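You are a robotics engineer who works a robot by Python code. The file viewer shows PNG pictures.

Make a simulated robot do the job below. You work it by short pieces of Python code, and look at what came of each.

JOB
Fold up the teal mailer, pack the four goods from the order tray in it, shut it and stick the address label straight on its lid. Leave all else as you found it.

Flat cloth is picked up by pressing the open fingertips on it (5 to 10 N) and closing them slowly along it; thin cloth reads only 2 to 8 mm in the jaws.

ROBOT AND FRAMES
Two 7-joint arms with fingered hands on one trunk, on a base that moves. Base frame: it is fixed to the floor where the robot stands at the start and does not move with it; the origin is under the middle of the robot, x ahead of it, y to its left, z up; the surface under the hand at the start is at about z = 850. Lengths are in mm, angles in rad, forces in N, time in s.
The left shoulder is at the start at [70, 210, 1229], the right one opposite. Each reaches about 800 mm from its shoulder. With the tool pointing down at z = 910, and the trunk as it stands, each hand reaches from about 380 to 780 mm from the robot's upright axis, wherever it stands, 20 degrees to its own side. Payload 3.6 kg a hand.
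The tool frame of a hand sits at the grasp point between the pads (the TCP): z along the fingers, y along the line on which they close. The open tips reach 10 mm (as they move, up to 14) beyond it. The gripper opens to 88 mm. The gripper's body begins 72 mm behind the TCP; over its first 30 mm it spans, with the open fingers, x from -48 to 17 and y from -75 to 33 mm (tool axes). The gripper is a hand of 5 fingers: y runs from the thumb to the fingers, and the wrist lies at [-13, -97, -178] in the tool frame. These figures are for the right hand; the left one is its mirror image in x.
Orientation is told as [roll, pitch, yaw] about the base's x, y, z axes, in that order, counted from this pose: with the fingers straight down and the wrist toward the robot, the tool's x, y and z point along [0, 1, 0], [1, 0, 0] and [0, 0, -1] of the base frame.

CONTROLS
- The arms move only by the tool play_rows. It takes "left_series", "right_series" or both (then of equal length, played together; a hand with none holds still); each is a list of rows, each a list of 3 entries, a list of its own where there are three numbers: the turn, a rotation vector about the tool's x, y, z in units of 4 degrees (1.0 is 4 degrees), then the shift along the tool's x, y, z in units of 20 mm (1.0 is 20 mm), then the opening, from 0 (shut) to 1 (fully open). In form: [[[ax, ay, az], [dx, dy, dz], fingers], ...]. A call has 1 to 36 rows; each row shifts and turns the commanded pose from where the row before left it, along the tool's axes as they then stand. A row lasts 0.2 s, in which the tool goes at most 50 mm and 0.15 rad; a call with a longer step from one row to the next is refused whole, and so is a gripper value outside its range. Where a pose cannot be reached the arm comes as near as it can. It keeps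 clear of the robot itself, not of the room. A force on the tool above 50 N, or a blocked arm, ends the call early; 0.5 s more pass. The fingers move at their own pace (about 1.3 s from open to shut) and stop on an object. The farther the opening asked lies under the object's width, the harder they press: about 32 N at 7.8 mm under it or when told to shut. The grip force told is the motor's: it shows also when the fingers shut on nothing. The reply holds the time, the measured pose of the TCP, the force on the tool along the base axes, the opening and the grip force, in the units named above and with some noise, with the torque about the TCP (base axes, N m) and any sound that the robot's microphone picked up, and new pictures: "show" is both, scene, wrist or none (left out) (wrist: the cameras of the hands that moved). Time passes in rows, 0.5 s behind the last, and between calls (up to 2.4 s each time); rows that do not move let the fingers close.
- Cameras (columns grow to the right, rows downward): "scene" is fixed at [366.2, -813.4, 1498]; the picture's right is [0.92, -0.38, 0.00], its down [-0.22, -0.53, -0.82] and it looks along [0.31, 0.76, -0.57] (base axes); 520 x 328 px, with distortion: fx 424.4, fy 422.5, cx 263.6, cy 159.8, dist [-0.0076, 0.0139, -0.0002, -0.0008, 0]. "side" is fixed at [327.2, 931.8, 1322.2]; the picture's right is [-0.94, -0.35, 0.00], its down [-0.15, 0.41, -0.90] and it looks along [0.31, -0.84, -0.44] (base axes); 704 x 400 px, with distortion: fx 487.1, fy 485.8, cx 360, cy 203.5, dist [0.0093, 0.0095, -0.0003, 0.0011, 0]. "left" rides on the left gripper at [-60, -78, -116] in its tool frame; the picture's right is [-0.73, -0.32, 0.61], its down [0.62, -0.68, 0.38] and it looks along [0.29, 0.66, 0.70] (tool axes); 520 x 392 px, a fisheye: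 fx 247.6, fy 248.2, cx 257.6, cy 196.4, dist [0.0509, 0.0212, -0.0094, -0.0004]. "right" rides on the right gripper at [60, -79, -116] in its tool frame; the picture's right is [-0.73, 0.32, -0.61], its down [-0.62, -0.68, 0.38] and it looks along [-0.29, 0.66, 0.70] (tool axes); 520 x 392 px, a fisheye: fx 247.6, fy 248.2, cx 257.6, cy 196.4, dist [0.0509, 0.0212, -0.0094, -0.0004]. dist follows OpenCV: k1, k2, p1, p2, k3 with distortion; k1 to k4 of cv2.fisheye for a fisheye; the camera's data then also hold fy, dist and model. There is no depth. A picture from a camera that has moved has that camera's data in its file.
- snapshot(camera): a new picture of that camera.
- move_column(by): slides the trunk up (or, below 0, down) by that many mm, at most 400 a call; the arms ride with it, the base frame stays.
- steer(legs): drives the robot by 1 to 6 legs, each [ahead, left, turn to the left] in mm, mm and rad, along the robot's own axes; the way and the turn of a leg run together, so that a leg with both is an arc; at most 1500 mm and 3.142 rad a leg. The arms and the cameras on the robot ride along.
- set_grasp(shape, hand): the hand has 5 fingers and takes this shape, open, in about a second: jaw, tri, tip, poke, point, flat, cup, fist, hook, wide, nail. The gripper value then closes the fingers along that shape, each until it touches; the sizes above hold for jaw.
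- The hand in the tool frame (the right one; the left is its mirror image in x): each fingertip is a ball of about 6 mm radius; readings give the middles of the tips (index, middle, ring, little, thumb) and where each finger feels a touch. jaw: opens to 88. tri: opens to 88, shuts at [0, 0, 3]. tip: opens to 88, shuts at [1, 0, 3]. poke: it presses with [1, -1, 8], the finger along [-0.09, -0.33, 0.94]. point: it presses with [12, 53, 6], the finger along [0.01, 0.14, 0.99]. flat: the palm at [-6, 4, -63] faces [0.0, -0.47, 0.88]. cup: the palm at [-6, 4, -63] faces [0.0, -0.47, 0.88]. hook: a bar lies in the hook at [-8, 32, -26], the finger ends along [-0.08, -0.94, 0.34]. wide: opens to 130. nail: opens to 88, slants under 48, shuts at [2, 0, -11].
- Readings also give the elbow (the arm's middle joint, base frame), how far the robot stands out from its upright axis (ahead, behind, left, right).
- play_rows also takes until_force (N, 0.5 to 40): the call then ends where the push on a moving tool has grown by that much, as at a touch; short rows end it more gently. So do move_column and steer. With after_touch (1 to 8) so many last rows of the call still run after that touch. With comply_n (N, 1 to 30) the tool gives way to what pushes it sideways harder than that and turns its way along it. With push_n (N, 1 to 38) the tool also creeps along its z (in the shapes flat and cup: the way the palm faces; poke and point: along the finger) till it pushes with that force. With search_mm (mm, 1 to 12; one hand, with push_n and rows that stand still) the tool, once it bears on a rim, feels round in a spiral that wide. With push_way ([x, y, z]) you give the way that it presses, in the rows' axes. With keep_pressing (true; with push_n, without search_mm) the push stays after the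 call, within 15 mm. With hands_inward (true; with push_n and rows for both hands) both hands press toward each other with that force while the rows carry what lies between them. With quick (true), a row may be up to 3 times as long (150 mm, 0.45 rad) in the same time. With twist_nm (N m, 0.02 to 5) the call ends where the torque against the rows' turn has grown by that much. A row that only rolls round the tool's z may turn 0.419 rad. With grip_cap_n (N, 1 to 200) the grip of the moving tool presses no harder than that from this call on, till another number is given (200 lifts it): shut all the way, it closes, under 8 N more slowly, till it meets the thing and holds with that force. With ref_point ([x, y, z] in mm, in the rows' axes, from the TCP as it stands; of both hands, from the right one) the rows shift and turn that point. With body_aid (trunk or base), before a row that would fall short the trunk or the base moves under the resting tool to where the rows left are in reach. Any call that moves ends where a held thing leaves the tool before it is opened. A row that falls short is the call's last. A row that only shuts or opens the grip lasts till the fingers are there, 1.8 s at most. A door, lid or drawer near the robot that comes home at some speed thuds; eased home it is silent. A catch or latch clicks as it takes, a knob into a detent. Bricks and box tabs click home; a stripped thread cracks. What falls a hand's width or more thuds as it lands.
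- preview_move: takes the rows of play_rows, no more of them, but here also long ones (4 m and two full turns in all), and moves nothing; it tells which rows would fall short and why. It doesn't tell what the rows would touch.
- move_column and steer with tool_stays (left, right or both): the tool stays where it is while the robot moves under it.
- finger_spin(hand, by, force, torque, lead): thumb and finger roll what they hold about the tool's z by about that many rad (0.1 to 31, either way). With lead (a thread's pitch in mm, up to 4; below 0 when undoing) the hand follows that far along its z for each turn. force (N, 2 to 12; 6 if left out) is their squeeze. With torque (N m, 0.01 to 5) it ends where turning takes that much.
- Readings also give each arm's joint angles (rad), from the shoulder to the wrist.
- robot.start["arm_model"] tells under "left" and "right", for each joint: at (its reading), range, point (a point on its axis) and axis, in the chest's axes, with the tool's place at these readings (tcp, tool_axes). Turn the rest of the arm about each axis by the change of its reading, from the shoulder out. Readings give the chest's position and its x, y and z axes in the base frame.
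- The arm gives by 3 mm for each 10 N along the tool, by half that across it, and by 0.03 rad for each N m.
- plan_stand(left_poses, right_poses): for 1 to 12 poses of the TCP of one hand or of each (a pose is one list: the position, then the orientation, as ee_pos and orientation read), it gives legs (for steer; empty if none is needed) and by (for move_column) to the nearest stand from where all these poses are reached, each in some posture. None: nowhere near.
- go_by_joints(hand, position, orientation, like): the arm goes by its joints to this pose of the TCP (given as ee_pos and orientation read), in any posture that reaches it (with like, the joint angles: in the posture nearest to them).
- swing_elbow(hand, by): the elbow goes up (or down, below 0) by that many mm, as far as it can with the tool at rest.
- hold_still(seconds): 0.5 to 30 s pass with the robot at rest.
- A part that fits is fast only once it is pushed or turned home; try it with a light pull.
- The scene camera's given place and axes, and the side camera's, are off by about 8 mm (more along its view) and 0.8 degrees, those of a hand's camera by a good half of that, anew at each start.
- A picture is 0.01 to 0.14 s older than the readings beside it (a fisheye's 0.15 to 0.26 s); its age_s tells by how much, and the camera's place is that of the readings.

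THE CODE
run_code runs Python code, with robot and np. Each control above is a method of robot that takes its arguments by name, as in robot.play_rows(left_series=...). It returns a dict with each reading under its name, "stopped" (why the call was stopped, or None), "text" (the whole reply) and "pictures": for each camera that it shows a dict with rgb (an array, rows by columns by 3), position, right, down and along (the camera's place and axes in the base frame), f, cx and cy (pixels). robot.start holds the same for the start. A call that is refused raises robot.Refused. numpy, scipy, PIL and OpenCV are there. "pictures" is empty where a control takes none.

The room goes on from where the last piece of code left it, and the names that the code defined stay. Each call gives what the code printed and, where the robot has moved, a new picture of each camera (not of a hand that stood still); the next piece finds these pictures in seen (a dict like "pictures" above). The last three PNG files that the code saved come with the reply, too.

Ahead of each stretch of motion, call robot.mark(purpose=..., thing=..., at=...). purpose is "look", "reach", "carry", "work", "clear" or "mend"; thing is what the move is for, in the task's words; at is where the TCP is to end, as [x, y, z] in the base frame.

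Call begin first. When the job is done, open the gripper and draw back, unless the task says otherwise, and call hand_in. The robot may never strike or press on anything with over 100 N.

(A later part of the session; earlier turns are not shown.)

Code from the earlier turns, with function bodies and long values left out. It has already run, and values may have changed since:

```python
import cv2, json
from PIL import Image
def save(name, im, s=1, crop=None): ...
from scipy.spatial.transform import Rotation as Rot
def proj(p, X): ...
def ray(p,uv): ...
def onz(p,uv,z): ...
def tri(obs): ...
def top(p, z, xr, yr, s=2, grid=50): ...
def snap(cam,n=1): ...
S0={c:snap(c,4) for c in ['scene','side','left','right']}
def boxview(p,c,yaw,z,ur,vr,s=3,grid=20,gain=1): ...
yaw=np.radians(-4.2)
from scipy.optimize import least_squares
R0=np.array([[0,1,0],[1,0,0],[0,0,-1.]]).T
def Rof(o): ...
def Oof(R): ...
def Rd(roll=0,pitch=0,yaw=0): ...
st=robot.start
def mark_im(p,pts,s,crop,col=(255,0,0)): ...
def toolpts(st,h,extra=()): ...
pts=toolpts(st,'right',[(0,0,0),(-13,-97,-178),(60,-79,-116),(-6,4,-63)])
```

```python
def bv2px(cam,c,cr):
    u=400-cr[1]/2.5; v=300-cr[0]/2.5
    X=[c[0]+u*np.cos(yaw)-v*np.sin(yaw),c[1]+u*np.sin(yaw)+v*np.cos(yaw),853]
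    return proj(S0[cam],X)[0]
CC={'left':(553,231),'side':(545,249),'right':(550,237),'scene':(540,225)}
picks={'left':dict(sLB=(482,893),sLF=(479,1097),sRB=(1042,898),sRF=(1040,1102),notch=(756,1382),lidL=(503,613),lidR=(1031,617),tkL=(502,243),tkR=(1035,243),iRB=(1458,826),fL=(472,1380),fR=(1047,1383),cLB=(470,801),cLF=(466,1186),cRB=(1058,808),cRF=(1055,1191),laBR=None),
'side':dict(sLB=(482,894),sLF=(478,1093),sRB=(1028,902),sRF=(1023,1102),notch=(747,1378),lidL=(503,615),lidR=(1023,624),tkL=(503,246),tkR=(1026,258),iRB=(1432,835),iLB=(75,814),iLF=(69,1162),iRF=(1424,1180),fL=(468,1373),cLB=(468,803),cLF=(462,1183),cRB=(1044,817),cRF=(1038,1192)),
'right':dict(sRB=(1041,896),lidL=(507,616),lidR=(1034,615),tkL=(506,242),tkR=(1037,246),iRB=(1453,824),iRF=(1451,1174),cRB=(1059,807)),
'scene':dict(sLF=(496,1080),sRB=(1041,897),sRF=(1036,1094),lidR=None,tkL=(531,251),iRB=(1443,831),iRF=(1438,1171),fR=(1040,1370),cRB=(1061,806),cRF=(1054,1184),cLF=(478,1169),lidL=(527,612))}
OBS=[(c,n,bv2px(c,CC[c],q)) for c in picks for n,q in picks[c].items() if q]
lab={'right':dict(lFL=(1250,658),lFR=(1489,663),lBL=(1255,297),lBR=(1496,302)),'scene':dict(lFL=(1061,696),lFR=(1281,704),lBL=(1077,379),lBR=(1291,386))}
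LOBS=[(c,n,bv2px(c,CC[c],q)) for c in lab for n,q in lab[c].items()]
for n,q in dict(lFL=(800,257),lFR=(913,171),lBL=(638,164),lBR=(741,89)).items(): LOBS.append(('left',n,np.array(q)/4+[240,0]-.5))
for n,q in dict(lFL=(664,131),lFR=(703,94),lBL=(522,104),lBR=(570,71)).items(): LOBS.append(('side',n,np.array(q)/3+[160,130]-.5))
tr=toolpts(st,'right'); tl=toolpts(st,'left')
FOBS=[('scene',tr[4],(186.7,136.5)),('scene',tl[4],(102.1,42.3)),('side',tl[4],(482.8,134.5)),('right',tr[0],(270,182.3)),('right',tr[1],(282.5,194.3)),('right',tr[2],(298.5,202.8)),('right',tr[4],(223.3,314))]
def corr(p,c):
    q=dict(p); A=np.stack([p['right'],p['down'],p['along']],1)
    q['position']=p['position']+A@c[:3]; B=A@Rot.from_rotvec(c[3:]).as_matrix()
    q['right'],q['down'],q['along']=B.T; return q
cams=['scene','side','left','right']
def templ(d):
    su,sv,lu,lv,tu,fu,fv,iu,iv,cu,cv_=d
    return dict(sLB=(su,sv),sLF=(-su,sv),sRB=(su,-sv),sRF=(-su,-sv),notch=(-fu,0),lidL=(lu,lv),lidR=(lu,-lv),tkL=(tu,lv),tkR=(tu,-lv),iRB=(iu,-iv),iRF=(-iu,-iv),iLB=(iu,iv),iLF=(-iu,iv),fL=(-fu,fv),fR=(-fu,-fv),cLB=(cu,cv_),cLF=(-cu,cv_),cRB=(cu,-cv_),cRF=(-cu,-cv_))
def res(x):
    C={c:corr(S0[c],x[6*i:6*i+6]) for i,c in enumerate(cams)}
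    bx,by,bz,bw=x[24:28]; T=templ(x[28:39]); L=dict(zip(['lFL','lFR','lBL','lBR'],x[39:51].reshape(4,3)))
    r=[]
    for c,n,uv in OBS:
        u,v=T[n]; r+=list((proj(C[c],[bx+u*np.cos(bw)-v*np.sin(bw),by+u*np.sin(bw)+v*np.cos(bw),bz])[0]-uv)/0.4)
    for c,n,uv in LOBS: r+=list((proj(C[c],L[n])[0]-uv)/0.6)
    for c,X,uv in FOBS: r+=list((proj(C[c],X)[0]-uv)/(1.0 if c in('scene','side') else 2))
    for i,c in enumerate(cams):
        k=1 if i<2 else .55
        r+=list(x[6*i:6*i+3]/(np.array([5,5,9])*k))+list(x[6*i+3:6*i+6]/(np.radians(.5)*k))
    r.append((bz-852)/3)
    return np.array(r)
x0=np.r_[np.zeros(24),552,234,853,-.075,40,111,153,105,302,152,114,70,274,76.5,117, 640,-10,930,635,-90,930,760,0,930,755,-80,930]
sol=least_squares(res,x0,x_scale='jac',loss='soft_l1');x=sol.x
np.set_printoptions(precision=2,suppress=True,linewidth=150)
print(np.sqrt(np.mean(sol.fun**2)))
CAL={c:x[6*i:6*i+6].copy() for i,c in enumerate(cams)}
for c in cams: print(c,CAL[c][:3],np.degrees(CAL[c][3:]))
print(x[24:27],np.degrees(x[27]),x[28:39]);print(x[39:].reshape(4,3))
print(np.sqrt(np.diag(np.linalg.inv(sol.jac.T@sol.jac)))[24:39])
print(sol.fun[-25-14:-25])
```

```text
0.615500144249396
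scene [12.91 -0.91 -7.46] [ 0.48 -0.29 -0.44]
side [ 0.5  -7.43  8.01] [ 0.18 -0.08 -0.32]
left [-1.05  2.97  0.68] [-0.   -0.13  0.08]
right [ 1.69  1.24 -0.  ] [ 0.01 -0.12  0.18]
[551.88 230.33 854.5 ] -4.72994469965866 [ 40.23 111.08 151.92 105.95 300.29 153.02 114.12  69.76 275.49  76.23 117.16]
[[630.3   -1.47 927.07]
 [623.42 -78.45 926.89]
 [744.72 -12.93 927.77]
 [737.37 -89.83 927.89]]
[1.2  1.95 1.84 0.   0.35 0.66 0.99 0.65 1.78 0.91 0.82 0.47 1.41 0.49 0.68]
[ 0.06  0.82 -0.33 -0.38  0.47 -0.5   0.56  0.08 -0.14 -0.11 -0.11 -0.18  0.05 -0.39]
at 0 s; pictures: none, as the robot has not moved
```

```python
AM=robot.start['arm_model']
def fk(h,q,full=False):
    m=AM[h]; R=np.eye(3); t=np.zeros(3); pts=[];axs=[]
    for i in range(7):
        a=np.array(m['axis'][i]);a=a/np.linalg.norm(a);p=np.array(m['point'][i])
        pts.append(R@p+t);axs.append(R@a)
        Ri=Rot.from_rotvec(a*(q[i]-m['at'][i])).as_matrix()
        t=R@(p-Ri@p)+t; R=R@Ri
    T=R@np.array(m['tcp'])+t; RT=R@np.array(m['tool_axes']).T
    return (T,RT,np.array(pts),np.array(axs)) if full else (T,RT)
def ik(h,p,R,q0,it=60,margin=0.03):
    lo,hi=np.array(AM[h]['range']).T; lo=lo+margin;hi=hi-margin; q=np.clip(np.array(q0,float),lo,hi)
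    for k in range(it):
        T,RT,P,A=fk(h,q,True)
        e=np.r_[p-T,200*Rot.from_matrix(R@RT.T).as_rotvec()]
        if np.linalg.norm(e)<0.3: break
        J=np.r_[np.cross(A,T-P).T,200*A.T]; W=np.ones(7)
        for j in range(3):
            Jw=J*W; dq=W*(Jw.T@np.linalg.solve(Jw@Jw.T+100*np.eye(6),e))
            bad=((q>=hi-1e-6)&(dq>0))|((q<=lo+1e-6)&(dq<0))
            if not bad.any(): break
            W[bad]=0
        q=np.clip(q+dq*min(1,.3/np.abs(dq).max()),lo,hi)
    return q,np.linalg.norm(e),P
def Rz(a): return Rot.from_euler('z',a).as_matrix()
def Rzy(z,y):
    z=np.array(z,float);z/=np.linalg.norm(z);y=np.array(y,float);y-=z*(y@z);y/=np.linalg.norm(y)
    return np.stack([np.cross(y,z),y,z],1)
TH=np.array([0,-50,1.])
def at(pt,R,off): return (np.array(pt,float)-R@np.array(off,float),R)
d=np.radians
tests={'left':[('hold',(np.array([10,70,9.]),Rd(0,0,-45))),('ear0',at((-90,165,45),Rd(0,0,-20),TH)),('ear1',at((-30,100,45),Rd(0,0,-20),TH)),
 ('pre',(np.array([170,230,70.]),Rzy((.5,-.85,-.1),(0.3,0,-1)))),('wing0',(np.array([205,135,50.]),Rzy((.5,-.85,-.1),(0.3,0,-1)))),('wing45',(np.array([168,135,92.]),Rzy((.4,-.85,0),(.7,0,-.7)))),('wing90',(np.array([76,135,130.]),Rzy((.2,-.85,-.2),(1,0,0)))),('wing115',(np.array([21,135,118.]),Rzy((.2,-.85,-.2),(1,0,.2)))),
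 ('bear0',at((92,165,40),Rd(0,-10,-45),(0,50,3))),('bear1',at((25,105,40),Rd(0,-10,-45),(0,50,3))),('side0',at((0,255,15),Rd(0,-45,-80),TH)),('side1',at((0,125,130),Rd(0,-20,-80),TH)),('side2',at((0,70,50),Rd(0,0,-80),TH)),('sq',(np.array([0,112,35.]),Rd(0,0,-90)))],
'right':[('under',at((-138,-45,-28),Rd(0,-45,20),TH)),('45',at((-125,-45,35),Rd(0,-35,10),TH)),('120',at((-54,-45,55),Rd(0,-5,0),TH)),('pinch',(np.array([-76,-45,55.]),Rd(0,0,0))),('roll',(np.array([-76,-60,100.]),Rd(12,0,0)))]}
for ub,vb,zs in [(-450,0,0),(-470,0,0),(-470,40,-40),(-450,40,60)]:
    print('--',ub,vb,zs)
    ch=np.array([ub+3,vb,1228.4-854+zs])
    for h in tests:
        q=np.array(AM[h]['at'])
        for n,(p,R) in tests[h]:
            q,e,P=ik(h,p-ch,R,q)
            print(h,n,round(e,1),q,(P[3]+ch).round(0))
```

```text
-- -450 0 0
left hold 0.0 [ 0.8   0.75 -1.26  1.95  0.73 -0.94  0.42] [-199.  398.  212.]
left ear0 0.1 [ 0.63  1.01 -1.13  2.32  0.47 -1.18  0.94] [-260.  455.  233.]
left ear1 0.0 [ 0.75  0.71 -1.14  2.07  0.48 -1.28  0.88] [-200.  389.  200.]
left pre 0.1 [ 0.52  0.7  -0.47  1.38  1.37 -0.97  2.02] [-236.  398.  178.]
left wing0 0.0 [ 0.64  0.49 -0.6   1.25  1.19 -0.89  2.14] [-194.  339.  166.]
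left wing45 0.1 [ 0.45  0.63 -0.58  1.57  1.08 -0.58  1.92] [-245.  377.  154.]
left wing90 0.0 [ 0.34  0.96 -0.76  1.89  0.97 -0.04  1.34] [-296.  449.  201.]
left wing115 0.1 [ 0.12  1.01 -0.69  1.97  0.84  0.17  1.23] [-335.  459.  200.]
left bear0 0.0 [ 1.77  0.93 -2.48  1.84 -0.02 -0.07  1.57] [-180.  444.  392.]
left bear1 0.0 [ 1.73  0.91 -2.46  2.12 -0.03 -0.39  1.58] [-177.  441.  386.]
left side0 0.0 [ 0.9   1.1  -1.52  1.4  -0.04  1.06  0.97] [-250.  470.  275.]
left side1 0.3 [ 1.66  0.95 -1.99  1.94 -0.74  0.43  2.05] [-180.  444.  381.]
left side2 0.0 [ 1.82  0.4  -2.4   1.78 -0.97  0.2   2.53] [-94. 312. 425.]
left sq 0.0 [ 1.63  0.75 -2.19  1.77 -0.97  0.53  2.09] [-139.  402.  372.]
right under 0.0 [ 0.6   0.69 -1.91  2.14 -1.09 -1.38  1.79] [-243. -385.  160.]
right 45 0.0 [ 0.28  0.64 -1.36  2.36 -0.79 -1.38  1.29] [-301. -370.  123.]
right 120 4.5 [-0.09 -0.37 -0.34  2.15 -0.51 -1.38  0.07] [-378.  -90.   91.]
right pinch 12.3 [-0.34 -0.37 -0.45  2.32 -0.58 -1.38  0.05] [-449.  -88.  101.]
right roll 31.4 [-0.37 -0.37 -0.35  2.48 -0.33 -1.38  0.03] [-455.  -90.  101.]
-- -470 0 0
left hold 0.0 [ 0.83  0.72 -1.25  1.87  0.78 -0.92  0.36] [-210.  391.  213.]
left ear0 0.1 [ 0.67  0.98 -1.13  2.25  0.51 -1.17  0.9 ] [-270.  450.  232.]
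left ear1 0.0 [ 0.78  0.68 -1.14  2.    0.52 -1.25  0.85] [-211.  383.  204.]
left pre 0.1 [ 0.59  0.65 -0.47  1.28  1.37 -0.99  1.97] [-238.  386.  181.]
left wing0 0.0 [ 0.7   0.44 -0.6   1.13  1.21 -0.9   2.06] [-197.  325.  174.]
left wing45 0.1 [ 0.5   0.58 -0.57  1.48  1.13 -0.59  1.84] [-250.  364.  155.]
left wing90 0.1 [ 0.47  0.96 -0.88  1.81  1.19 -0.01  1.17] [-295.  448.  210.]
left wing115 0.1 [ 0.34  1.05 -0.92  1.91  1.08  0.24  1.07] [-326.  464.  217.]
left bear0 0.0 [ 1.75  0.88 -2.45  1.75  0.08 -0.03  1.5 ] [-190.  435.  391.]
left bear1 0.0 [ 1.71  0.9  -2.41  2.05  0.06 -0.34  1.5 ] [-192.  437.  382.]
left side0 0.1 [ 0.98  1.05 -1.6   1.31 -0.    1.09  0.97] [-252.  461.  275.]
left side1 0.1 [ 1.69  0.9  -2.03  1.86 -0.59  0.45  1.93] [-188.  433.  389.]
left side2 0.1 [ 1.8   0.38 -2.39  1.7  -0.75  0.24  2.31] [-111.  306.  422.]
left sq 0.0 [ 1.66  0.69 -2.24  1.68 -0.81  0.53  1.96] [-148.  388.  380.]
right under 0.3 [ 0.7   0.68 -1.95  2.11 -1.03 -1.38  1.83] [-243. -382.  171.]
right 45 0.3 [ 0.37  0.64 -1.38  2.33 -0.72 -1.38  1.33] [-299. -371.  132.]
right 120 4.4 [-0.02 -0.37 -0.31  2.08 -0.49 -1.38  0.07] [-378.  -91.   91.]
right pinch 14.6 [-0.27 -0.37 -0.41  2.27 -0.55 -1.38  0.05] [-449.  -89.   96.]
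right roll 33.7 [-0.3  -0.37 -0.31  2.43 -0.3  -1.38  0.03] [-456.  -91.   96.]
-- -470 40 -40
left hold 0.0 [ 0.9   0.62 -1.25  1.91  0.78 -1.06  0.45] [-185.  406.  179.]
left ear0 0.1 [ 0.8   0.86 -1.15  2.3   0.56 -1.35  0.96] [-234.  464.  189.]
left ear1 0.0 [ 0.9   0.58 -1.18  2.01  0.56 -1.38  0.91] [-179.  395.  176.]
left pre 0.2 [ 0.6   0.6  -0.43  1.42  1.22 -1.08  2.16] [-231.  412.  135.]
left wing0 0.0 [ 0.72  0.38 -0.56  1.25  1.05 -0.99  2.23] [-190.  348.  132.]
left wing45 0.0 [ 0.54  0.51 -0.56  1.58  0.92 -0.71  2.05] [-237.  386.  112.]
left wing90 0.1 [ 0.4   0.82 -0.68  1.93  0.75 -0.26  1.53] [-292.  461.  138.]
left wing115 0.1 [ 0.17  0.86 -0.59  2.04  0.58 -0.09  1.46] [-340.  471.  129.]
left bear0 0.0 [ 1.86  0.82 -2.45  1.86  0.56 -0.13  1.13] [-181.  462.  377.]
left bear1 0.0 [ 1.67  0.89 -2.2   2.13  0.43 -0.48  1.18] [-187.  473.  339.]
left side0 0.0 [ 1.36  1.05 -2.04  1.51  0.26  0.95  0.86] [-230.  502.  286.]
left side1 0.0 [ 2.02  0.69 -2.35  1.89  0.01  0.34  1.57] [-166.  428.  427.]
left side2 0.0 [ 2.    0.17 -2.54  1.7   0.05  0.21  1.78] [-112.  284.  440.]
left sq 0.0 [ 1.93  0.45 -2.52  1.73 -0.24  0.4   1.67] [-127.  369.  414.]
right under 0.0 [ 0.74  0.86 -1.94  2.29 -1.03 -1.33  1.8 ] [-259. -386.  164.]
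right 45 4.6 [ 0.38  0.78 -1.31  2.48 -0.64 -1.38  1.3 ] [-303. -367.  117.]
right 120 23.5 [-0.04 -0.37 -0.23  2.22 -0.43 -1.38 -0.05] [-381.  -53.   50.]
right pinch 33.3 [-0.3  -0.37 -0.35  2.42 -0.5  -1.38 -0.06] [-456.  -50.   57.]
right roll 59.4 [-0.26 -0.37 -0.23  2.48 -0.26 -1.38 -0.02] [-443.  -53.   53.]
-- -450 40 60
left hold 0.0 [ 0.75  0.59 -1.35  1.76  0.59 -0.85  0.47] [-190.  398.  243.]
left ear0 0.1 [ 0.55  0.83 -1.2   2.17  0.27 -1.16  0.97] [-252.  458.  247.]
left ear1 0.0 [ 0.67  0.56 -1.21  1.9   0.32 -1.2   0.91] [-201.  389.  226.]
left pre 0.0 [ 0.46  0.54 -0.44  1.28  1.25 -0.91  1.95] [-235.  397.  206.]
left wing0 0.0 [ 0.6   0.31 -0.55  1.07  1.1  -0.81  2.01] [-192.  330.  204.]
left wing45 0.2 [ 0.4   0.45 -0.56  1.42  1.03 -0.51  1.78] [-247.  369.  184.]
left wing90 0.2 [ 0.3   0.78 -0.81  1.74  0.93  0.01  1.22] [-291.  450.  219.]
left wing115 0.1 [ 0.16  0.84 -0.83  1.81  0.82  0.23  1.12] [-324.  464.  220.]
left bear0 0.0 [ 1.37  0.88 -2.12  1.72  0.32 -0.17  1.09] [-172.  470.  378.]
left bear1 0.0 [ 1.15  0.89 -1.92  1.98  0.18 -0.48  1.12] [-189.  472.  340.]
left side0 0.1 [ 0.82  0.94 -1.55  1.27 -0.    1.02  0.86] [-229.  480.  297.]
left side1 0.3 [ 1.62  0.76 -2.14  1.86 -0.43  0.24  1.72] [-141.  444.  431.]
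left side2 0.2 [ 1.7   0.19 -2.49  1.62 -0.37  0.07  2.01] [-75. 290. 453.]
left sq 0.0 [ 1.61  0.49 -2.4   1.63 -0.54  0.3   1.76] [-99. 377. 425.]
right under 0.0 [ 0.56  0.74 -1.95  1.94 -1.21 -1.32  2.02] [-258. -358.  222.]
right 45 0.0 [ 0.51  0.78 -1.69  2.23 -0.85 -1.38  1.67] [-266. -366.  225.]
right 120 0.2 [ 1.05  0.67 -1.73  2.08  0.22 -1.38  1.66] [-158. -338.  302.]
right pinch 0.0 [ 1.47  0.49 -2.29  2.25  0.36 -1.38  2.17] [-102. -296.  387.]
right roll 0.2 [ 1.57  0.74 -2.3   2.4   0.26 -1.19  2.19] [-138. -361.  417.]
at 0 s; pictures: none, as the robot has not moved
```

```python
rng=np.random.default_rng(0)
def best_ik(h,p,R,q0=None):
    lo,hi=np.array(AM[h]['range']).T
    seeds=[[1.6,.6,-2.2,2.,0,-.8,1.8],[.8,.8,-1.3,2.,.7,-.9,.5],[1.2,1.1,-1.5,2,.6,-1,1]]
    out=[]
    for s in seeds:
        def f(q):
            T,RT=fk(h,q); m=np.minimum(q-lo,hi-q)
            return np.r_[(T-p),200*Rot.from_matrix(R@RT.T).as_rotvec(),3*np.maximum(0,.5-m)]
        s_=least_squares(f,s,bounds=(lo,hi),max_nfev=30); q=s_.x
        out.append((np.linalg.norm(s_.fun[:6])>1,-np.minimum(q-lo,hi-q).min(),q,np.linalg.norm(s_.fun[:6])))
    out.sort(key=lambda a:(a[0],a[1])); return out[0]
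for ub,vb,zs in [(-500,0,0),(-500,0,50),(-480,0,50),(-480,-20,80),(-520,0,20)]:
    ch=np.array([ub+3,vb,1228.4-854+zs]); print('--',ub,vb,zs)
    for h,names in [('left',['ear0','wing0','side0']),('right',['under','120','pinch'])]:
        for n,(p,R) in tests[h]:
            if n in names:
                o=best_ik(h,p-ch,R); print(h,n,round(o[3],1),round(-o[1],2),o[2],(fk(h,o[2],True)[2][3]+ch).round(0))
```

```text
-- -500 0 0
left ear0 0.0 0.36 [ 1.27  0.97 -1.76  2.15  0.57 -0.96  1.17] [-244.  447.  312.]
left wing0 0.0 0.8 [ 1.05  0.51 -1.28  0.9   1.83 -0.61  1.94] [-182.  336.  243.]
left side0 0.0 0.26 [ 1.02  0.95 -1.61  1.15 -0.    1.15  1.01] [-259.  443.  269.]
right under 0.0 0.45 [ 0.21  0.69 -1.3   2.07 -1.11 -0.94  1.62] [-370. -384.  127.]
right 120 0.0 0.25 [ 1.7   0.36 -2.22  1.97  0.63 -1.16  2.03] [-135. -297.  396.]
right pinch 0.0 0.2 [ 1.78  0.3  -2.31  2.17  0.68 -1.21  2.21] [-133. -281.  418.]
-- -500 0 50
left ear0 0.0 0.47 [ 1.06  0.94 -1.67  2.05  0.44 -0.91  1.14] [-252.  440.  322.]
left wing0 0.0 0.62 [ 0.88  0.33 -0.85  0.65  1.59 -0.73  1.71] [-188.  289.  252.]
left side0 0.0 0.17 [ 0.92  0.83 -1.58  0.93 -0.    1.24  0.93] [-248.  416.  287.]
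right under 0.0 0.64 [-0.05  0.55 -1.02  1.88 -1.35 -0.69  1.71] [-429. -351.  150.]
right 120 0.0 0.24 [ 1.52  0.36 -2.18  1.88  0.5  -1.17  2.01] [-136. -298.  395.]
right pinch 0.0 0.16 [ 1.57  0.33 -2.27  2.07  0.54 -1.26  2.15] [-133. -291.  405.]
-- -480 0 50
left ear0 0.0 0.4 [ 0.81  0.96 -1.41  2.11  0.41 -1.    1.04] [-262.  445.  292.]
left wing0 0.0 0.83 [ 0.94  0.49 -1.23  0.86  1.85 -0.56  1.83] [-175.  330.  266.]
left side0 0.0 0.23 [ 0.89  0.9  -1.57  1.06 -0.    1.19  0.91] [-243.  432.  291.]
right under 0.0 0.6 [-0.1   0.57 -1.04  1.91 -1.39 -0.72  1.72] [-421. -355.  152.]
right 120 0.0 0.19 [ 1.53  0.36 -2.21  1.95  0.48 -1.22  2.06] [-115. -297.  397.]
right pinch 0.0 0.11 [ 1.57  0.32 -2.29  2.13  0.52 -1.3   2.21] [-112. -286.  405.]
-- -480 -20 80
left ear0 0.0 0.47 [ 0.63  0.97 -1.27  2.04  0.37 -0.91  0.94] [-287.  427.  302.]
left wing0 0.0 0.63 [ 0.82  0.38 -0.88  0.67  1.7  -0.69  1.62] [-181.  282.  270.]
left side0 0.0 0.09 [ 0.84  0.81 -1.56  0.83 -0.    1.33  0.87] [-235.  391.  300.]
right under 0.0 0.63 [-0.02  0.51 -1.15  1.76 -1.46 -0.79  1.83] [-402. -357.  173.]
right 120 0.0 0.19 [ 1.44  0.29 -2.2   1.84  0.44 -1.22  2.07] [-114. -296.  399.]
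right pinch 0.0 0.08 [ 1.42  0.29 -2.22  2.02  0.46 -1.34  2.16] [-115. -295.  393.]
-- -520 0 20
left ear0 0.0 0.48 [ 1.2   0.93 -1.71  2.04  0.56 -0.91  1.11] [-259.  439.  316.]
left wing0 0.0 0.54 [ 0.97  0.29 -0.82  0.57  1.57 -0.78  1.71] [-192.  278.  241.]
left side0 0.0 0.18 [ 1.    0.83 -1.6   0.94 -0.    1.24  0.99] [-258.  417.  271.]
right under 0.0 0.55 [ 0.04  0.59 -1.06  1.96 -1.17 -0.73  1.59] [-424. -361.  126.]
right 120 0.0 0.28 [ 1.61  0.36 -2.18  1.87  0.59 -1.13  1.96] [-154. -298.  392.]
right pinch 0.0 0.21 [ 1.67  0.34 -2.26  2.07  0.64 -1.2   2.11] [-153. -292.  407.]
at 0 s; pictures: none, as the robot has not moved
```

```python
def C(p,cam): return corr(p,CAL[cam])
def onplane(p,uv,p0,n):
    dd=ray(p,uv); t=((np.array(p0)-p['position'])@n)/(dd@n); return p['position']+dd*t[:,None]
Rl=Rof(st['left_orientation']);tlp=np.array(st['left_ee_pos']);ps=C(S0['side'],'side')
for n,q,xx in [('thtip',(680,810),0),('thIP',(665,725),0),('thMCP',(635,580),0),('thbase',(600,440),0),('litDIP',(215,685),36),('litPIP',(265,615),36),('litMCP',(330,490),36),('idxPIP',(185,605),-5),('idxMCP',(300,470),-5),('midtip',(190,780),15),('palm',(480,410),36),('heel',(700,380),13),('flangeA',(620,150),13),('flangeB',(900,300),13),('wr',(1050,200),13)]:
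    X=onplane(ps,np.array(q)/6+[370,0]-.5,tlp+Rl[:,0]*xx,Rl[:,0])[0]; print(n,(Rl.T@(X-tlp)).round(0))
```

```text
thtip [ -0. -50.   2.]
thIP [  0. -45. -16.]
thMCP [ -0. -36. -45.]
thbase [ -0. -26. -72.]
litDIP [ 36.  40. -25.]
litPIP [ 36.  30. -40.]
litMCP [ 36.  19. -65.]
idxPIP [ -5.  59. -30.]
idxMCP [ -5.  35. -60.]
midtip [15. 50.  2.]
palm [ 36.  -9. -82.]
heel [ 13. -45. -86.]
flangeA [  13.  -26. -127.]
flangeB [  13.  -79. -103.]
wr [  13. -102. -121.]
at 0 s; pictures: none, as the robot has not moved
```

```python
from scipy.spatial.transform import Slerp
from scipy.ndimage import gaussian_filter1d
BOX=dict(c=np.array([551.9,230.3,854.0]),yaw=d(-4.73))
def W(p,R=None):
    A=Rz(BOX['yaw']); p=BOX['c']+np.asarray(p,float)@A.T
    return p if R is None else (p,A@R)
def B(p,R=None):
    A=Rz(BOX['yaw']); p=(np.asarray(p,float)-BOX['c'])@A
    return p if R is None else (p,A.T@R)
# ---- box model
UF,VS,HF,HB,LL,VL,VE=76.2,117.0,76.5,75.7,148.4,106.0,114.1
def T4(R=np.eye(3),t=(0,0,0)):
    M=np.eye(4);M[:3,:3]=R;M[:3,3]=t;return M
def hinge(p,ax,deg):
    R=Rot.from_rotvec(np.array(ax,float)*d(deg)).as_matrix();p=np.array(p,float);return T4(R,p-R@p)
ANG=dict(f=0,b=0,l=0,t=0,wL=0,wR=0,efL=0,efR=0,ebL=0,ebR=0,sL=0,sR=0,iL=0,iR=0)
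def panels(a=None,base=np.eye(4)):
    a={**ANG,**(a or {})};P={}
    P['floor']=(base,[(-UF,-VS),(UF,-VS),(UF,VS),(-UF,VS)])
    F=base@hinge((-UF,0,0),(0,1,0),a['f']);P['front']=(F,[(-UF,-VE),(-UF,VE),(-UF-HF,VE),(-UF-HF,-VE)])
    K=base@hinge((UF,0,0),(0,-1,0),a['b']);P['back']=(K,[(UF,-VE),(UF,VE),(UF+HB,VE),(UF+HB,-VE)])
    u1=UF+HB;u2=u1+LL
    L=K@hinge((u1,0,0),(0,-1,0),a['l']);P['lid']=(L,[(u1,-VL),(u1,VL),(u2,VL),(u2,-VL)])
    P['tuck']=(L@hinge((u2,0,0),(0,-1,0),a['t']),[(u2,-102),(u2,102),(u2+55,101),(u2+70,88),(u2+70,-88),(u2+55,-101)])
    for s,n in((1,'L'),(-1,'R')):
        P['w'+n]=(L@hinge((0,s*VL,0),(s,0,0),a['w'+n]),[(u1+1,s*VL),(u1+6,s*124),(u1+19,s*142),(u1+42,s*161),(u1+68,s*174),(u1+118,s*174),(u2-8,s*VL)])
        P['ef'+n]=(F@hinge((0,s*VE,0),(s,0,0),a['ef'+n]),[(-78,s*VE),(-78,s*186),(-134,s*186),(-146,s*164),(-150,s*VE)])
        P['eb'+n]=(K@hinge((0,s*VE,0),(s,0,0),a['eb'+n]),[(78,s*VE),(78,s*186),(134,s*186),(146,s*164),(150,s*VE)])
        S=base@hinge((0,s*VS,0),(s,0,0),a['s'+n]);P['s'+n]=(S,[(-77,s*VS),(77,s*VS),(77,s*194),(-77,s*194)])
        S1=S@hinge((0,s*194,0),(s,0,0),a['i'+n]/2);P['st'+n]=(S1,[(-73,s*194),(73,s*194),(73,s*201),(-73,s*201)])
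        P['i'+n]=(S1@hinge((0,s*201,0),(s,0,0),a['i'+n]/2),[(-73,s*201),(73,s*201),(70,s*275.5),(-70,s*275.5)])
    return P
def poly3(P,k):
    M,pl=P[k];return np.c_[pl,np.zeros(len(pl))]@M[:3,:3].T+M[:3,3]
def overlay(p,a=None,s=3,crop=None,base=np.eye(4),keys=None,pts=()):
    crop=crop or (0,0,p['rgb'].shape[1],p['rgb'].shape[0])
    im=mark_im(p,pts,s,crop);P=panels(a,base)
    for k in (keys if keys is not None else P):
        X=W(poly3(P,k));X=np.vstack([np.linspace(X[i],X[(i+1)%len(X)],8) for i in range(len(X))])
        q=(proj(p,X)-crop[:2]+.5)*s
        if np.abs(q).max()<2e4: cv2.polylines(im,[(q*8).astype(np.int32)],True,(255,230,0),1,cv2.LINE_AA,3)
    return im
# ---- hand spheres (jaw), tool frame
def hand_sph(h,g):
    S=[];lab=[]
    def chain(n,pts):
        for a,b in zip(pts[:-1],pts[1:]):
            for t in np.linspace(0,1,4)[:-1]: S.append(np.array(a)*(1-t)+np.array(b)*t);lab.append(n)
        S.append(np.array(pts[-1],float));lab.append(n)
    L=lambda a,b:a+(b-a)*g
    chain('thumb',[(0,L(-7,-50),L(3,1),6),(0,L(-15,-45),-16,8),(0,L(-24,-36),-45,9),(0,-26,-72,13)])
    for x,xk,zt,n in[(5,8,2.5,'index'),(-9,-8,3,'middle'),(-23,-24,0,'ring')]:
        chain(n,[(x,L(6,49.5),zt,6),(x,L(15,51),zt-14,6.5),(x,L(27,52),-30,8),(xk,26,-62,9)])
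    chain('little',[(-36,L(8,48),L(-10,-16),6),(-36,L(22,36),-38,7),(-39,19,-65,8)])
    for x in(3,-15,-33): chain('palm',[(x,14,-70,14),(x,-12,-86,15),(x*.7-4,-38,-98,19)])
    for an in np.arange(0,6.28,.6):
        e=np.cos(an)*np.array([1,0,0])+np.sin(an)*np.array([0,.796,-.605]);S.append(np.r_[np.array([-13,-52,-118])+e*27,13]);lab.append('flange')
    S.append(np.array([-13,-78,-152,44.]));lab.append('wrist');S.append(np.array([-13,-97,-178,50.]));lab.append('wrist')
    S=np.array(S,float)
    if h=='left':S[:,0]*=-1
    return S,lab
def clear(h,p,R,g,a=None,base=np.eye(4),lim=12,skip=('floor',)):
    S,lab=hand_sph(h,g);X=S[:,:3]@R.T+p;P=panels(a,base);out={}
    for k,(M,pl) in P.items():
        if k in skip: continue
        Y=(X-M[:3,3])@M[:3,:3];cnt=np.array(pl,np.float32)
        d2=np.array([max(0,-cv2.pointPolygonTest(cnt,(float(y[0]),float(y[1])),True)) for y in Y])
        dist=np.hypot(d2,Y[:,2]+1)-S[:,3]-1;i=dist.argmin()
        if dist[i]<lim: out[k]=(lab[i],round(float(dist[i]),1))
    return out
# ---- rows
CMD={h:[np.array(st[h+'_ee_pos']),Rof(st[h+'_orientation']),1.0] for h in('left','right')}
LAST=dict(st)
def meas(h): return np.array(LAST[h+'_ee_pos']),Rof(LAST[h+'_orientation'])
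def sync(h): CMD[h][0],CMD[h][1]=meas(h)
def traj(h,wps,wmax=.6,smooth=.5,start=None):
    # wps: (p,R,g,speed) in world frame; returns poses per row
    p0,Rr,g0=start or CMD[h];Pp=[p0];Rs=[Rr];G=[g0];T=[0]
    for p,R,g,v in wps:
        g=G[-1] if g is None else g;R=Rs[-1] if R is None else R
        dt=max(np.linalg.norm(p-Pp[-1])/v,Rot.from_matrix(Rs[-1].T@R).magnitude()/wmax,abs(g-G[-1])*1.2,1e-3)
        Pp.append(np.array(p,float));Rs.append(R);G.append(g);T.append(T[-1]+dt)
    T=np.array(T);n=max(1,int(np.ceil(T[-1]/.2)));pad=1 if smooth>0 and n>2 else 0
    tt=np.clip(np.arange(-3,n+2*pad+4)-pad*.5,0,n)/n*T[-1]
    Pn=np.stack([np.interp(tt,T,np.array(Pp)[:,i]) for i in range(3)],1);Gn=np.interp(tt,T,G)
    Q=Slerp(T,Rot.from_matrix(Rs))(np.clip(tt,0,T[-1])).as_quat()
    for i in range(1,len(Q)):
        if Q[i]@Q[i-1]<0:Q[i]*=-1
    if pad: Pn=gaussian_filter1d(Pn,smooth,axis=0);Q=gaussian_filter1d(Q,smooth,axis=0)
    out=[[Pn[i],Rot.from_quat(Q[i]).as_matrix(),float(Gn[i])] for i in range(4,4+n+pad)]
    out[-1]=[Pp[-1],Rs[-1],float(G[-1])];return out
def torows(h,tr,start=None):
    p,R,_=start or CMD[h];rows=[]
    for q,Q,g in tr:
        rows.append([list(Rot.from_matrix(R.T@Q).as_rotvec()/d(4)),list(R.T@(q-p)/20),float(np.clip(g,0,1))]);p,R=q,Q
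    return json.loads(json.dumps(rows))
def report(r,hs=('left','right')):
    print('t',r.get('time_s'),'stopped:',r['stopped'])
    for h in hs:
        p,R=B(*meas(h));pc,Rc=B(CMD[h][0],CMD[h][1])
        print(' ',h,'B',p.round(1),np.degrees(Oof(R)).round(1),'err',(p-pc).round(1),round(np.degrees(Rot.from_matrix(R.T@Rc).magnitude()),1),'F',(np.array(r[h+'_force'])@Rz(BOX['yaw'])).round(1),'w',r[h+'_grip_width'],'gf',r[h+'_grasp_force'],'q',np.array(r[h+'_joint angles']))
    known=set(st.keys())
    for k in r:
        if k not in known: print('  *',k,r[k])
def pad2(L,Rr):
    n=max(len(L or []),len(Rr or []))
    f=lambda t:None if t is None else t+[t[-1]]*(n-len(t))
    return f(L),f(Rr)
def series(L,Rr):
    L,Rr=pad2(L,Rr);kw={}
    if L: kw['left_series']=torows('left',L)
    if Rr: kw['right_series']=torows('right',Rr)
    return kw
def prev(L=None,R=None):
    r=robot.preview_move(**series(L,R));print('preview',len(L or []),len(R or []),r['text'][:900]);return r
def play(L=None,R=None,**kw):
    global LAST
    r=robot.play_rows(**series(L,R),**kw);LAST=r
    for h,t in(('left',L),('right',R)):
        if t: CMD[h]=list(t[-1])
    report(r,[h for h,t in(('left',L),('right',R)) if t])
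    return r
def still(h,n,g=None): return [[CMD[h][0],CMD[h][1],CMD[h][2] if g is None else g]]*n
def wp(p,R,g=None,v=200,off=(0,0,0)):
    pw,Rw=W(np.array(p,float)-R@np.array(off,float),R);return (pw,Rw,g,v)
def mark(purpose,thing,p): robot.mark(purpose=purpose,thing=thing,at=[float(round(x,1)) for x in p])
def show(name,im): Image.fromarray(im).save(name)
mark('reach','teal mailer',W((10,70,290)))
r=robot.steer(legs=[[38,270,-0.0826]]);LAST=r;sync('left');sync('right');print(r['text'])
```

```text
time_s: 2.4
left_ee_pos: [516.2, 556.7, 1140.7]
left_orientation: [-0.001, 0.001, -0.082]
left_force: [0.0, -0.3, 0.8]
left_ft_torque: [-0.01, 0.01, -0.01]
left_grip_width: 87.5
left_grasp_force: 0.0
left_shape: jaw
left_fingertips: [[-5.4, 48.7, 2.2], [8.8, 49.5, 3.0], [23.0, 50.1, 0.5], [36.3, 47.4, -16.3], [-0.7, -50.3, 1.1]]
left_joint angles: [1.133, 1.464, -0.771, 2.234, 1.319, -1.41, 0.745]
left_elbow: [216.8, 767.9, 1223.9]
right_ee_pos: [572.4, 45.1, 1115.8]
right_orientation: [0.0, 0.003, -0.082]
right_force: [-0.3, 0.0, -0.4]
right_ft_torque: [-0.04, 0.04, 0.01]
right_grip_width: 87.8
right_grasp_force: 0.1
right_shape: jaw
right_fingertips: [[4.6, 48.5, 1.9], [-8.7, 49.2, 3.8], [-22.6, 50.3, 0.1], [-36.1, 48.2, -15.6], [-0.4, -49.9, 1.6]]
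right_joint angles: [1.649, 0.902, -1.45, 1.983, 1.119, -1.414, 1.094]
right_elbow: [296.1, -190.2, 1248.7]
trunk travel left (down, up): [-765.0, 175.0]
robot x, y, heading: [52.2, 265.4, -0.084]
stands out: [604.0, 267.0, 584.0, 497.0]
chest position: [53.0, 267.1, 1229.9]
chest axes: [[0.9966, -0.0817, -0.0025], [0.0817, 0.9967, -0.0016], [0.0026, 0.0014, 1.0]]
at 2 s; pictures: scene, right, left, side
```

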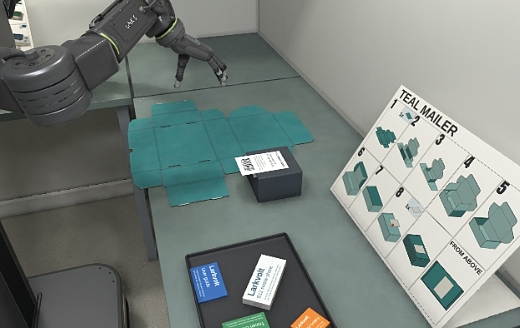

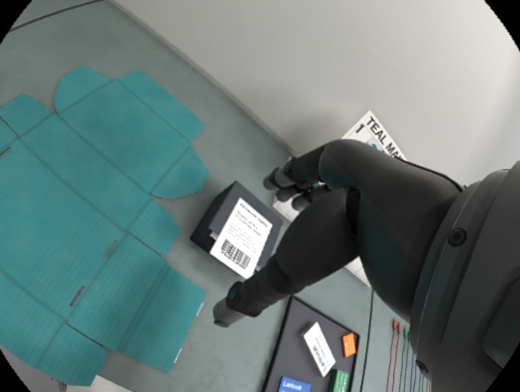

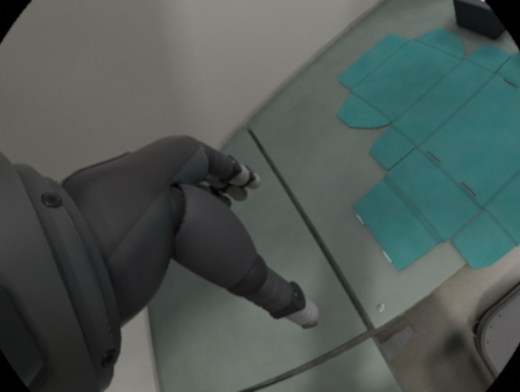

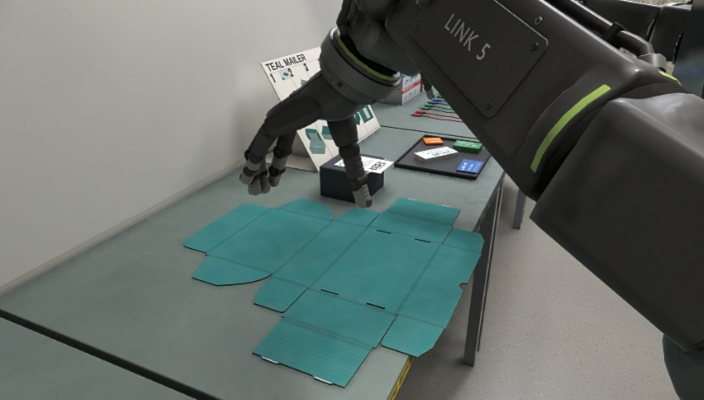

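```python
S1={c:snap(c,3) for c in cams}
show('a.png',overlay(C(S1['right'],'right'),None,3,(0,40,330,392)))
show('b.png',overlay(C(S1['left'],'left'),None,4,(300,10,520,290)))
show('c.png',overlay(C(S1['side'],'side'),None,4,(170,90,520,400),pts=toolpts(LAST,'left')))
Lt=traj('left',[wp((10,90,90),Rd(0,0,-50),0.0,220),wp((15,60,22),Rd(0,0,-50),0.0,120)])
Ru=Rd(0,-45,15)
Rt=traj('right',[wp((-185,-75,70),Rd(0,-35,15),1,220,TH),wp((-178,-55,-22),Ru,1,150,TH)])
prev(Lt,Rt)
for p,R,g in Rt: print(B(p).round(0),clear('right',*B(p,R),g,lim=25,skip=()))
```

```text
preview 12 11 right hand would fall short: row 5, 6, 7, 8, 10, 11 (row 5: joint 4, 6 at its end (1 is at the shoulder); short by 33.0 mm and 0.087 rad; another posture of the arm reaches the last pose; with body_aid the robot looks for a place from which the rows are in reach)
left fingertips at the last pose, as now bent (base frame): [[594.0, 245.0, 875.0], [606.0, 252.0, 874.0], [618.0, 260.0, 877.0], [627.0, 269.0, 893.0], [541.0, 329.0, 876.0]]
right fingertips at the last pose, as now bent (base frame): [[438.0, 206.0, 902.0], [442.0, 193.0, 902.0], [442.0, 178.0, 904.0], [432.0, 163.0, 914.0], [369.0, 188.0, 832.0]]
[  21. -173.  249.] {}
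[  -4. -157.  226.] {}
[ -31. -139.  202.] {}
[ -58. -122.  178.] {}
[ -85. -104.  154.] {}
[-112.  -87.  130.] {}
[-136.  -70.  106.] {}
[-145.  -61.   80.] {}
[-145.  -55.   54.] {}
[-145.  -49.   29.] {'front': ('thumb', 20.1)}
[-145.  -46.   14.] {'front': ('thumb', 24.2)}
at 2 s; pictures: scene, side, a.png, b.png, c.png
```

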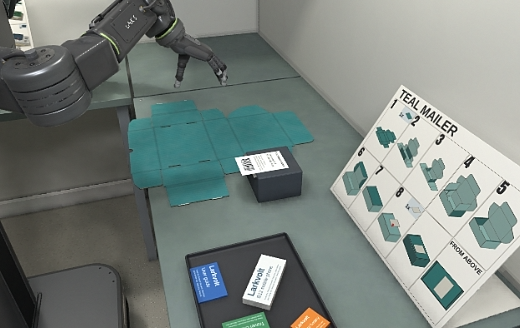

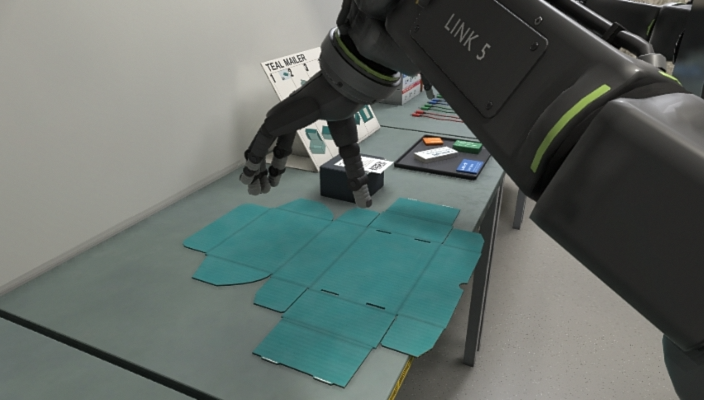

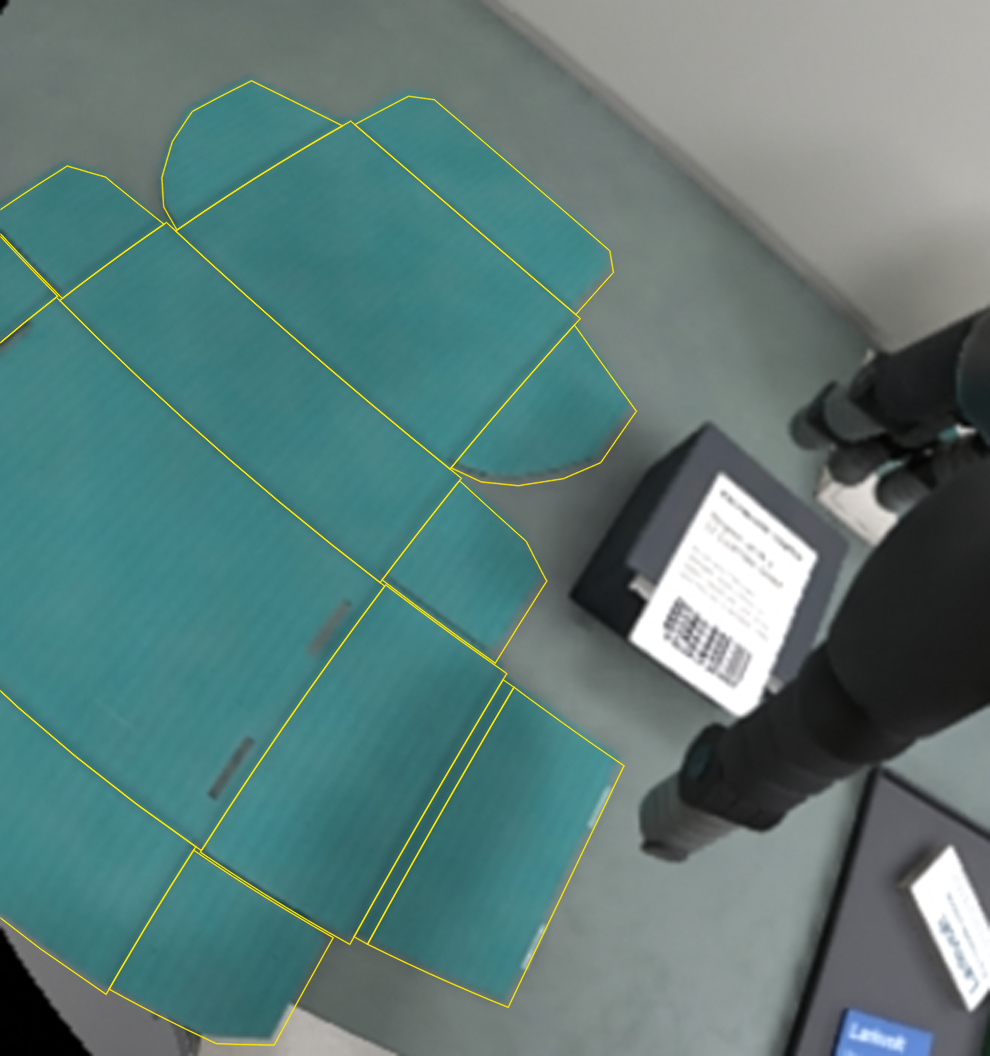

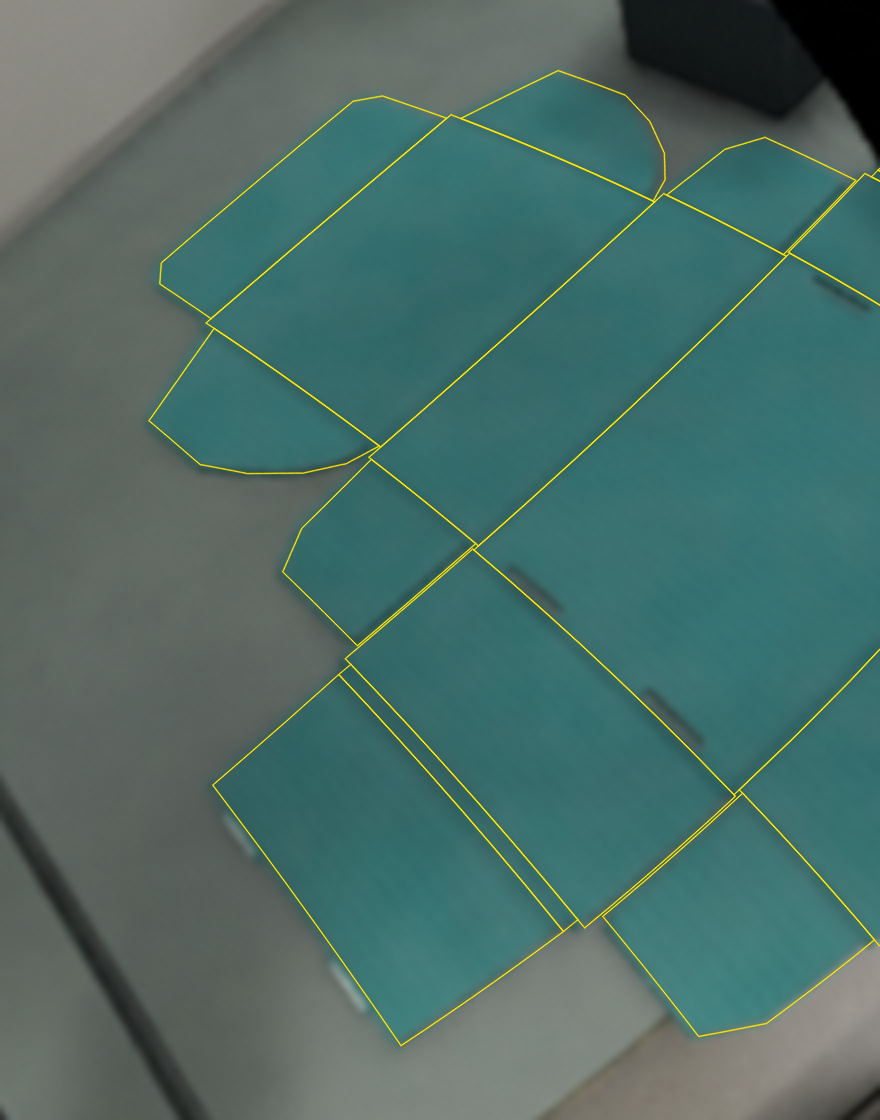

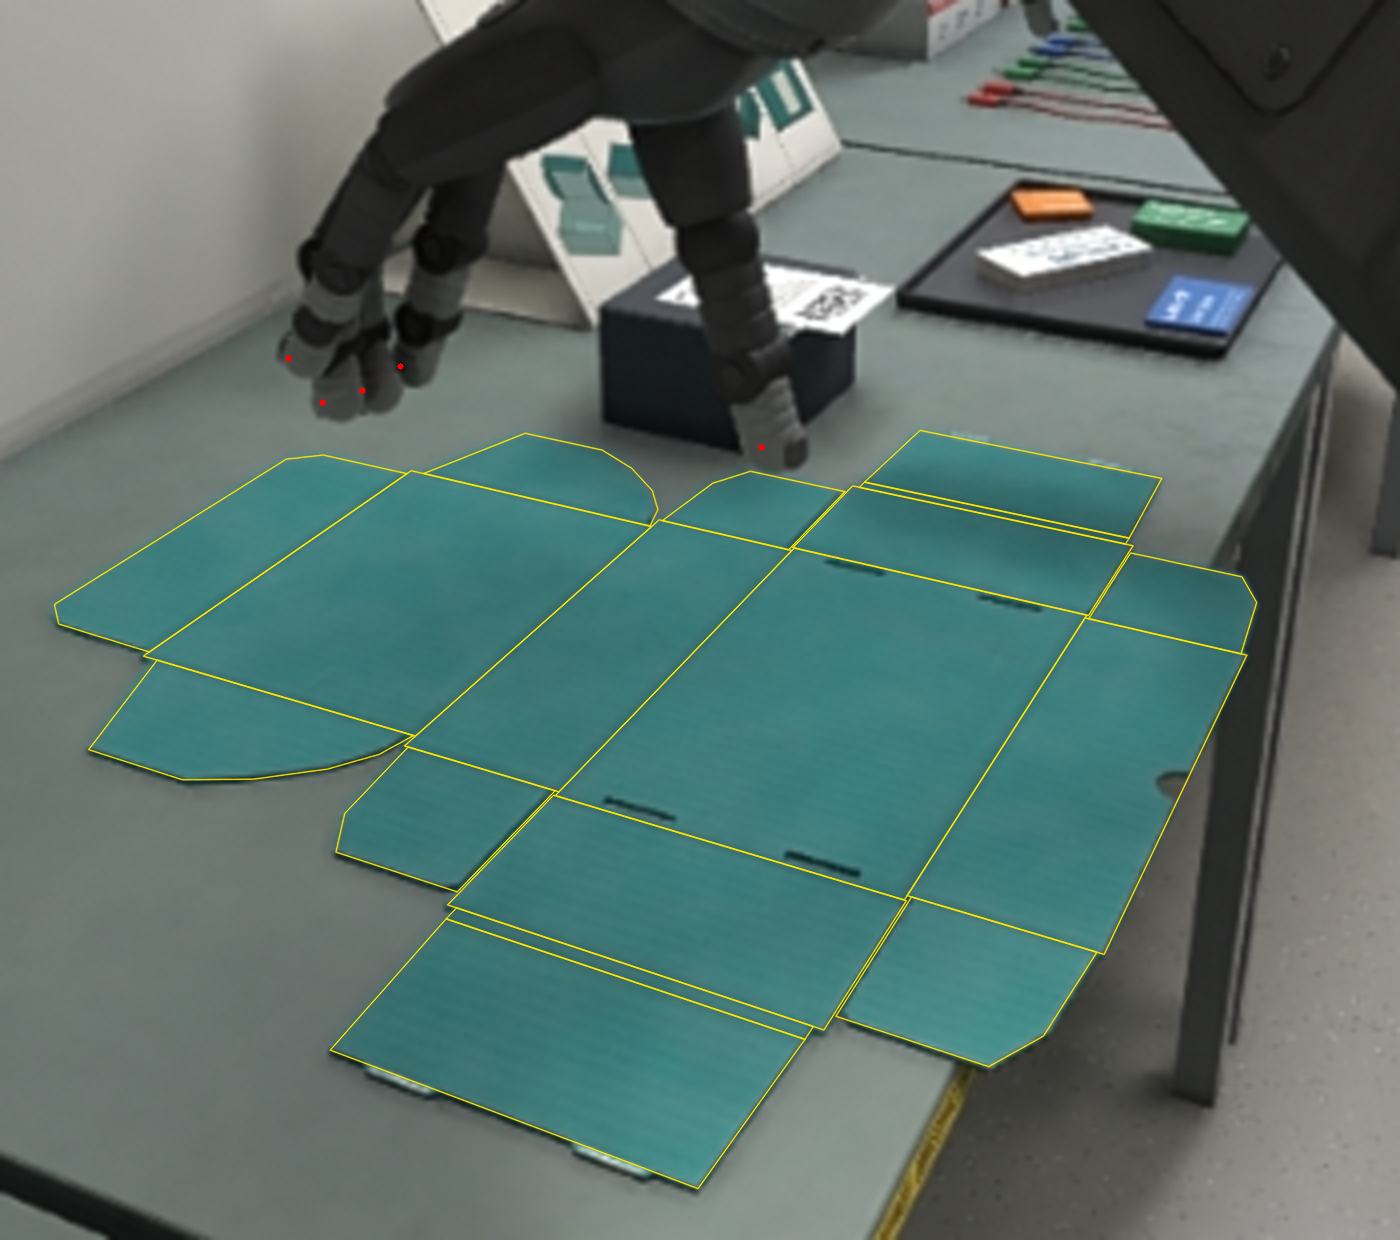

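```python
def front_arc(v0,yaw0,p0,angs,rr=60,yaw1=0,p1=-5):
    out=[]
    for a in angs:
        f=np.clip(a/95,0,1);R=Rd(0,p0+(p1-p0)*f,yaw0+(yaw1-yaw0)*f)
        off=8+max(0,(-p0-a))*0.33   # thumb centre behind the board's outer face
        e=np.array([-np.cos(d(a)),0,np.sin(d(a))]);n=np.array([np.sin(d(a)),0,np.cos(d(a))])
        out.append(wp(np.array([-UF,v0,-1])+e*rr-n*off,R,1,70,TH))
    return out
def short(r):
    t=r['text'].split('\n');return ' | '.join(x[:230] for x in t if 'fingertips' not in x)
for yw,pt in[(20,-35),(35,-40),(45,-45),(35,-30),(55,-45)]:
    Ru=Rd(0,pt,yw)
    w=[wp((-150,-130,110),Rd(0,pt*.6,yw*.7),1,220,TH),wp((-178,-85,20),Ru,1,200,TH),wp((-172,-70,-22),Ru,1,150,TH)]+front_arc(-50,yw,pt,[0,20,40,60,80,100,115])+[wp((-76,-45,55),Rd(0,0,0),0,80)]
    Rt=traj('right',w);Rt=Rt[::max(1,len(Rt)//30+1)]+[Rt[-1]]
    print(yw,pt,len(Rt),short(robot.preview_move(**series(None,Rt))))
```

```text
20 -35 29 right hand would fall short: row 5, 6, 7, 8 (row 5: joint 4 at its end (1 is at the shoulder); short by 41.0 mm and 0.087 rad; another posture of the arm reaches the last pose; with body_aid the robot looks for a place from which 
35 -40 30 right hand would fall short: row 5, 6, 7, 8 (row 5: joint 4 at its end (1 is at the shoulder); short by 31.0 mm and 0.087 rad; another posture of the arm reaches the last pose; with body_aid the robot looks for a place from which 
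45 -45 17 right hand would fall short: row 4, 5 (row 4: joint 4 at its end (1 is at the shoulder); short by 67.0 mm and 0.244 rad; another posture of the arm reaches the last pose; with body_aid the robot looks for a place from which the ro
35 -30 29 right hand would fall short: row 5, 6 (row 5: joint 4 at its end (1 is at the shoulder); short by 22.0 mm and 0.052 rad; another posture of the arm reaches the last pose; with body_aid the robot looks for a place from which the ro
55 -45 18 right hand would fall short: row 4, 5 (row 4: joint 4 at its end (1 is at the shoulder); short by 32.0 mm and 0.122 rad; another posture of the arm reaches the last pose; with body_aid the robot looks for a place from which the ro
at 2 s; pictures: scene, side
```

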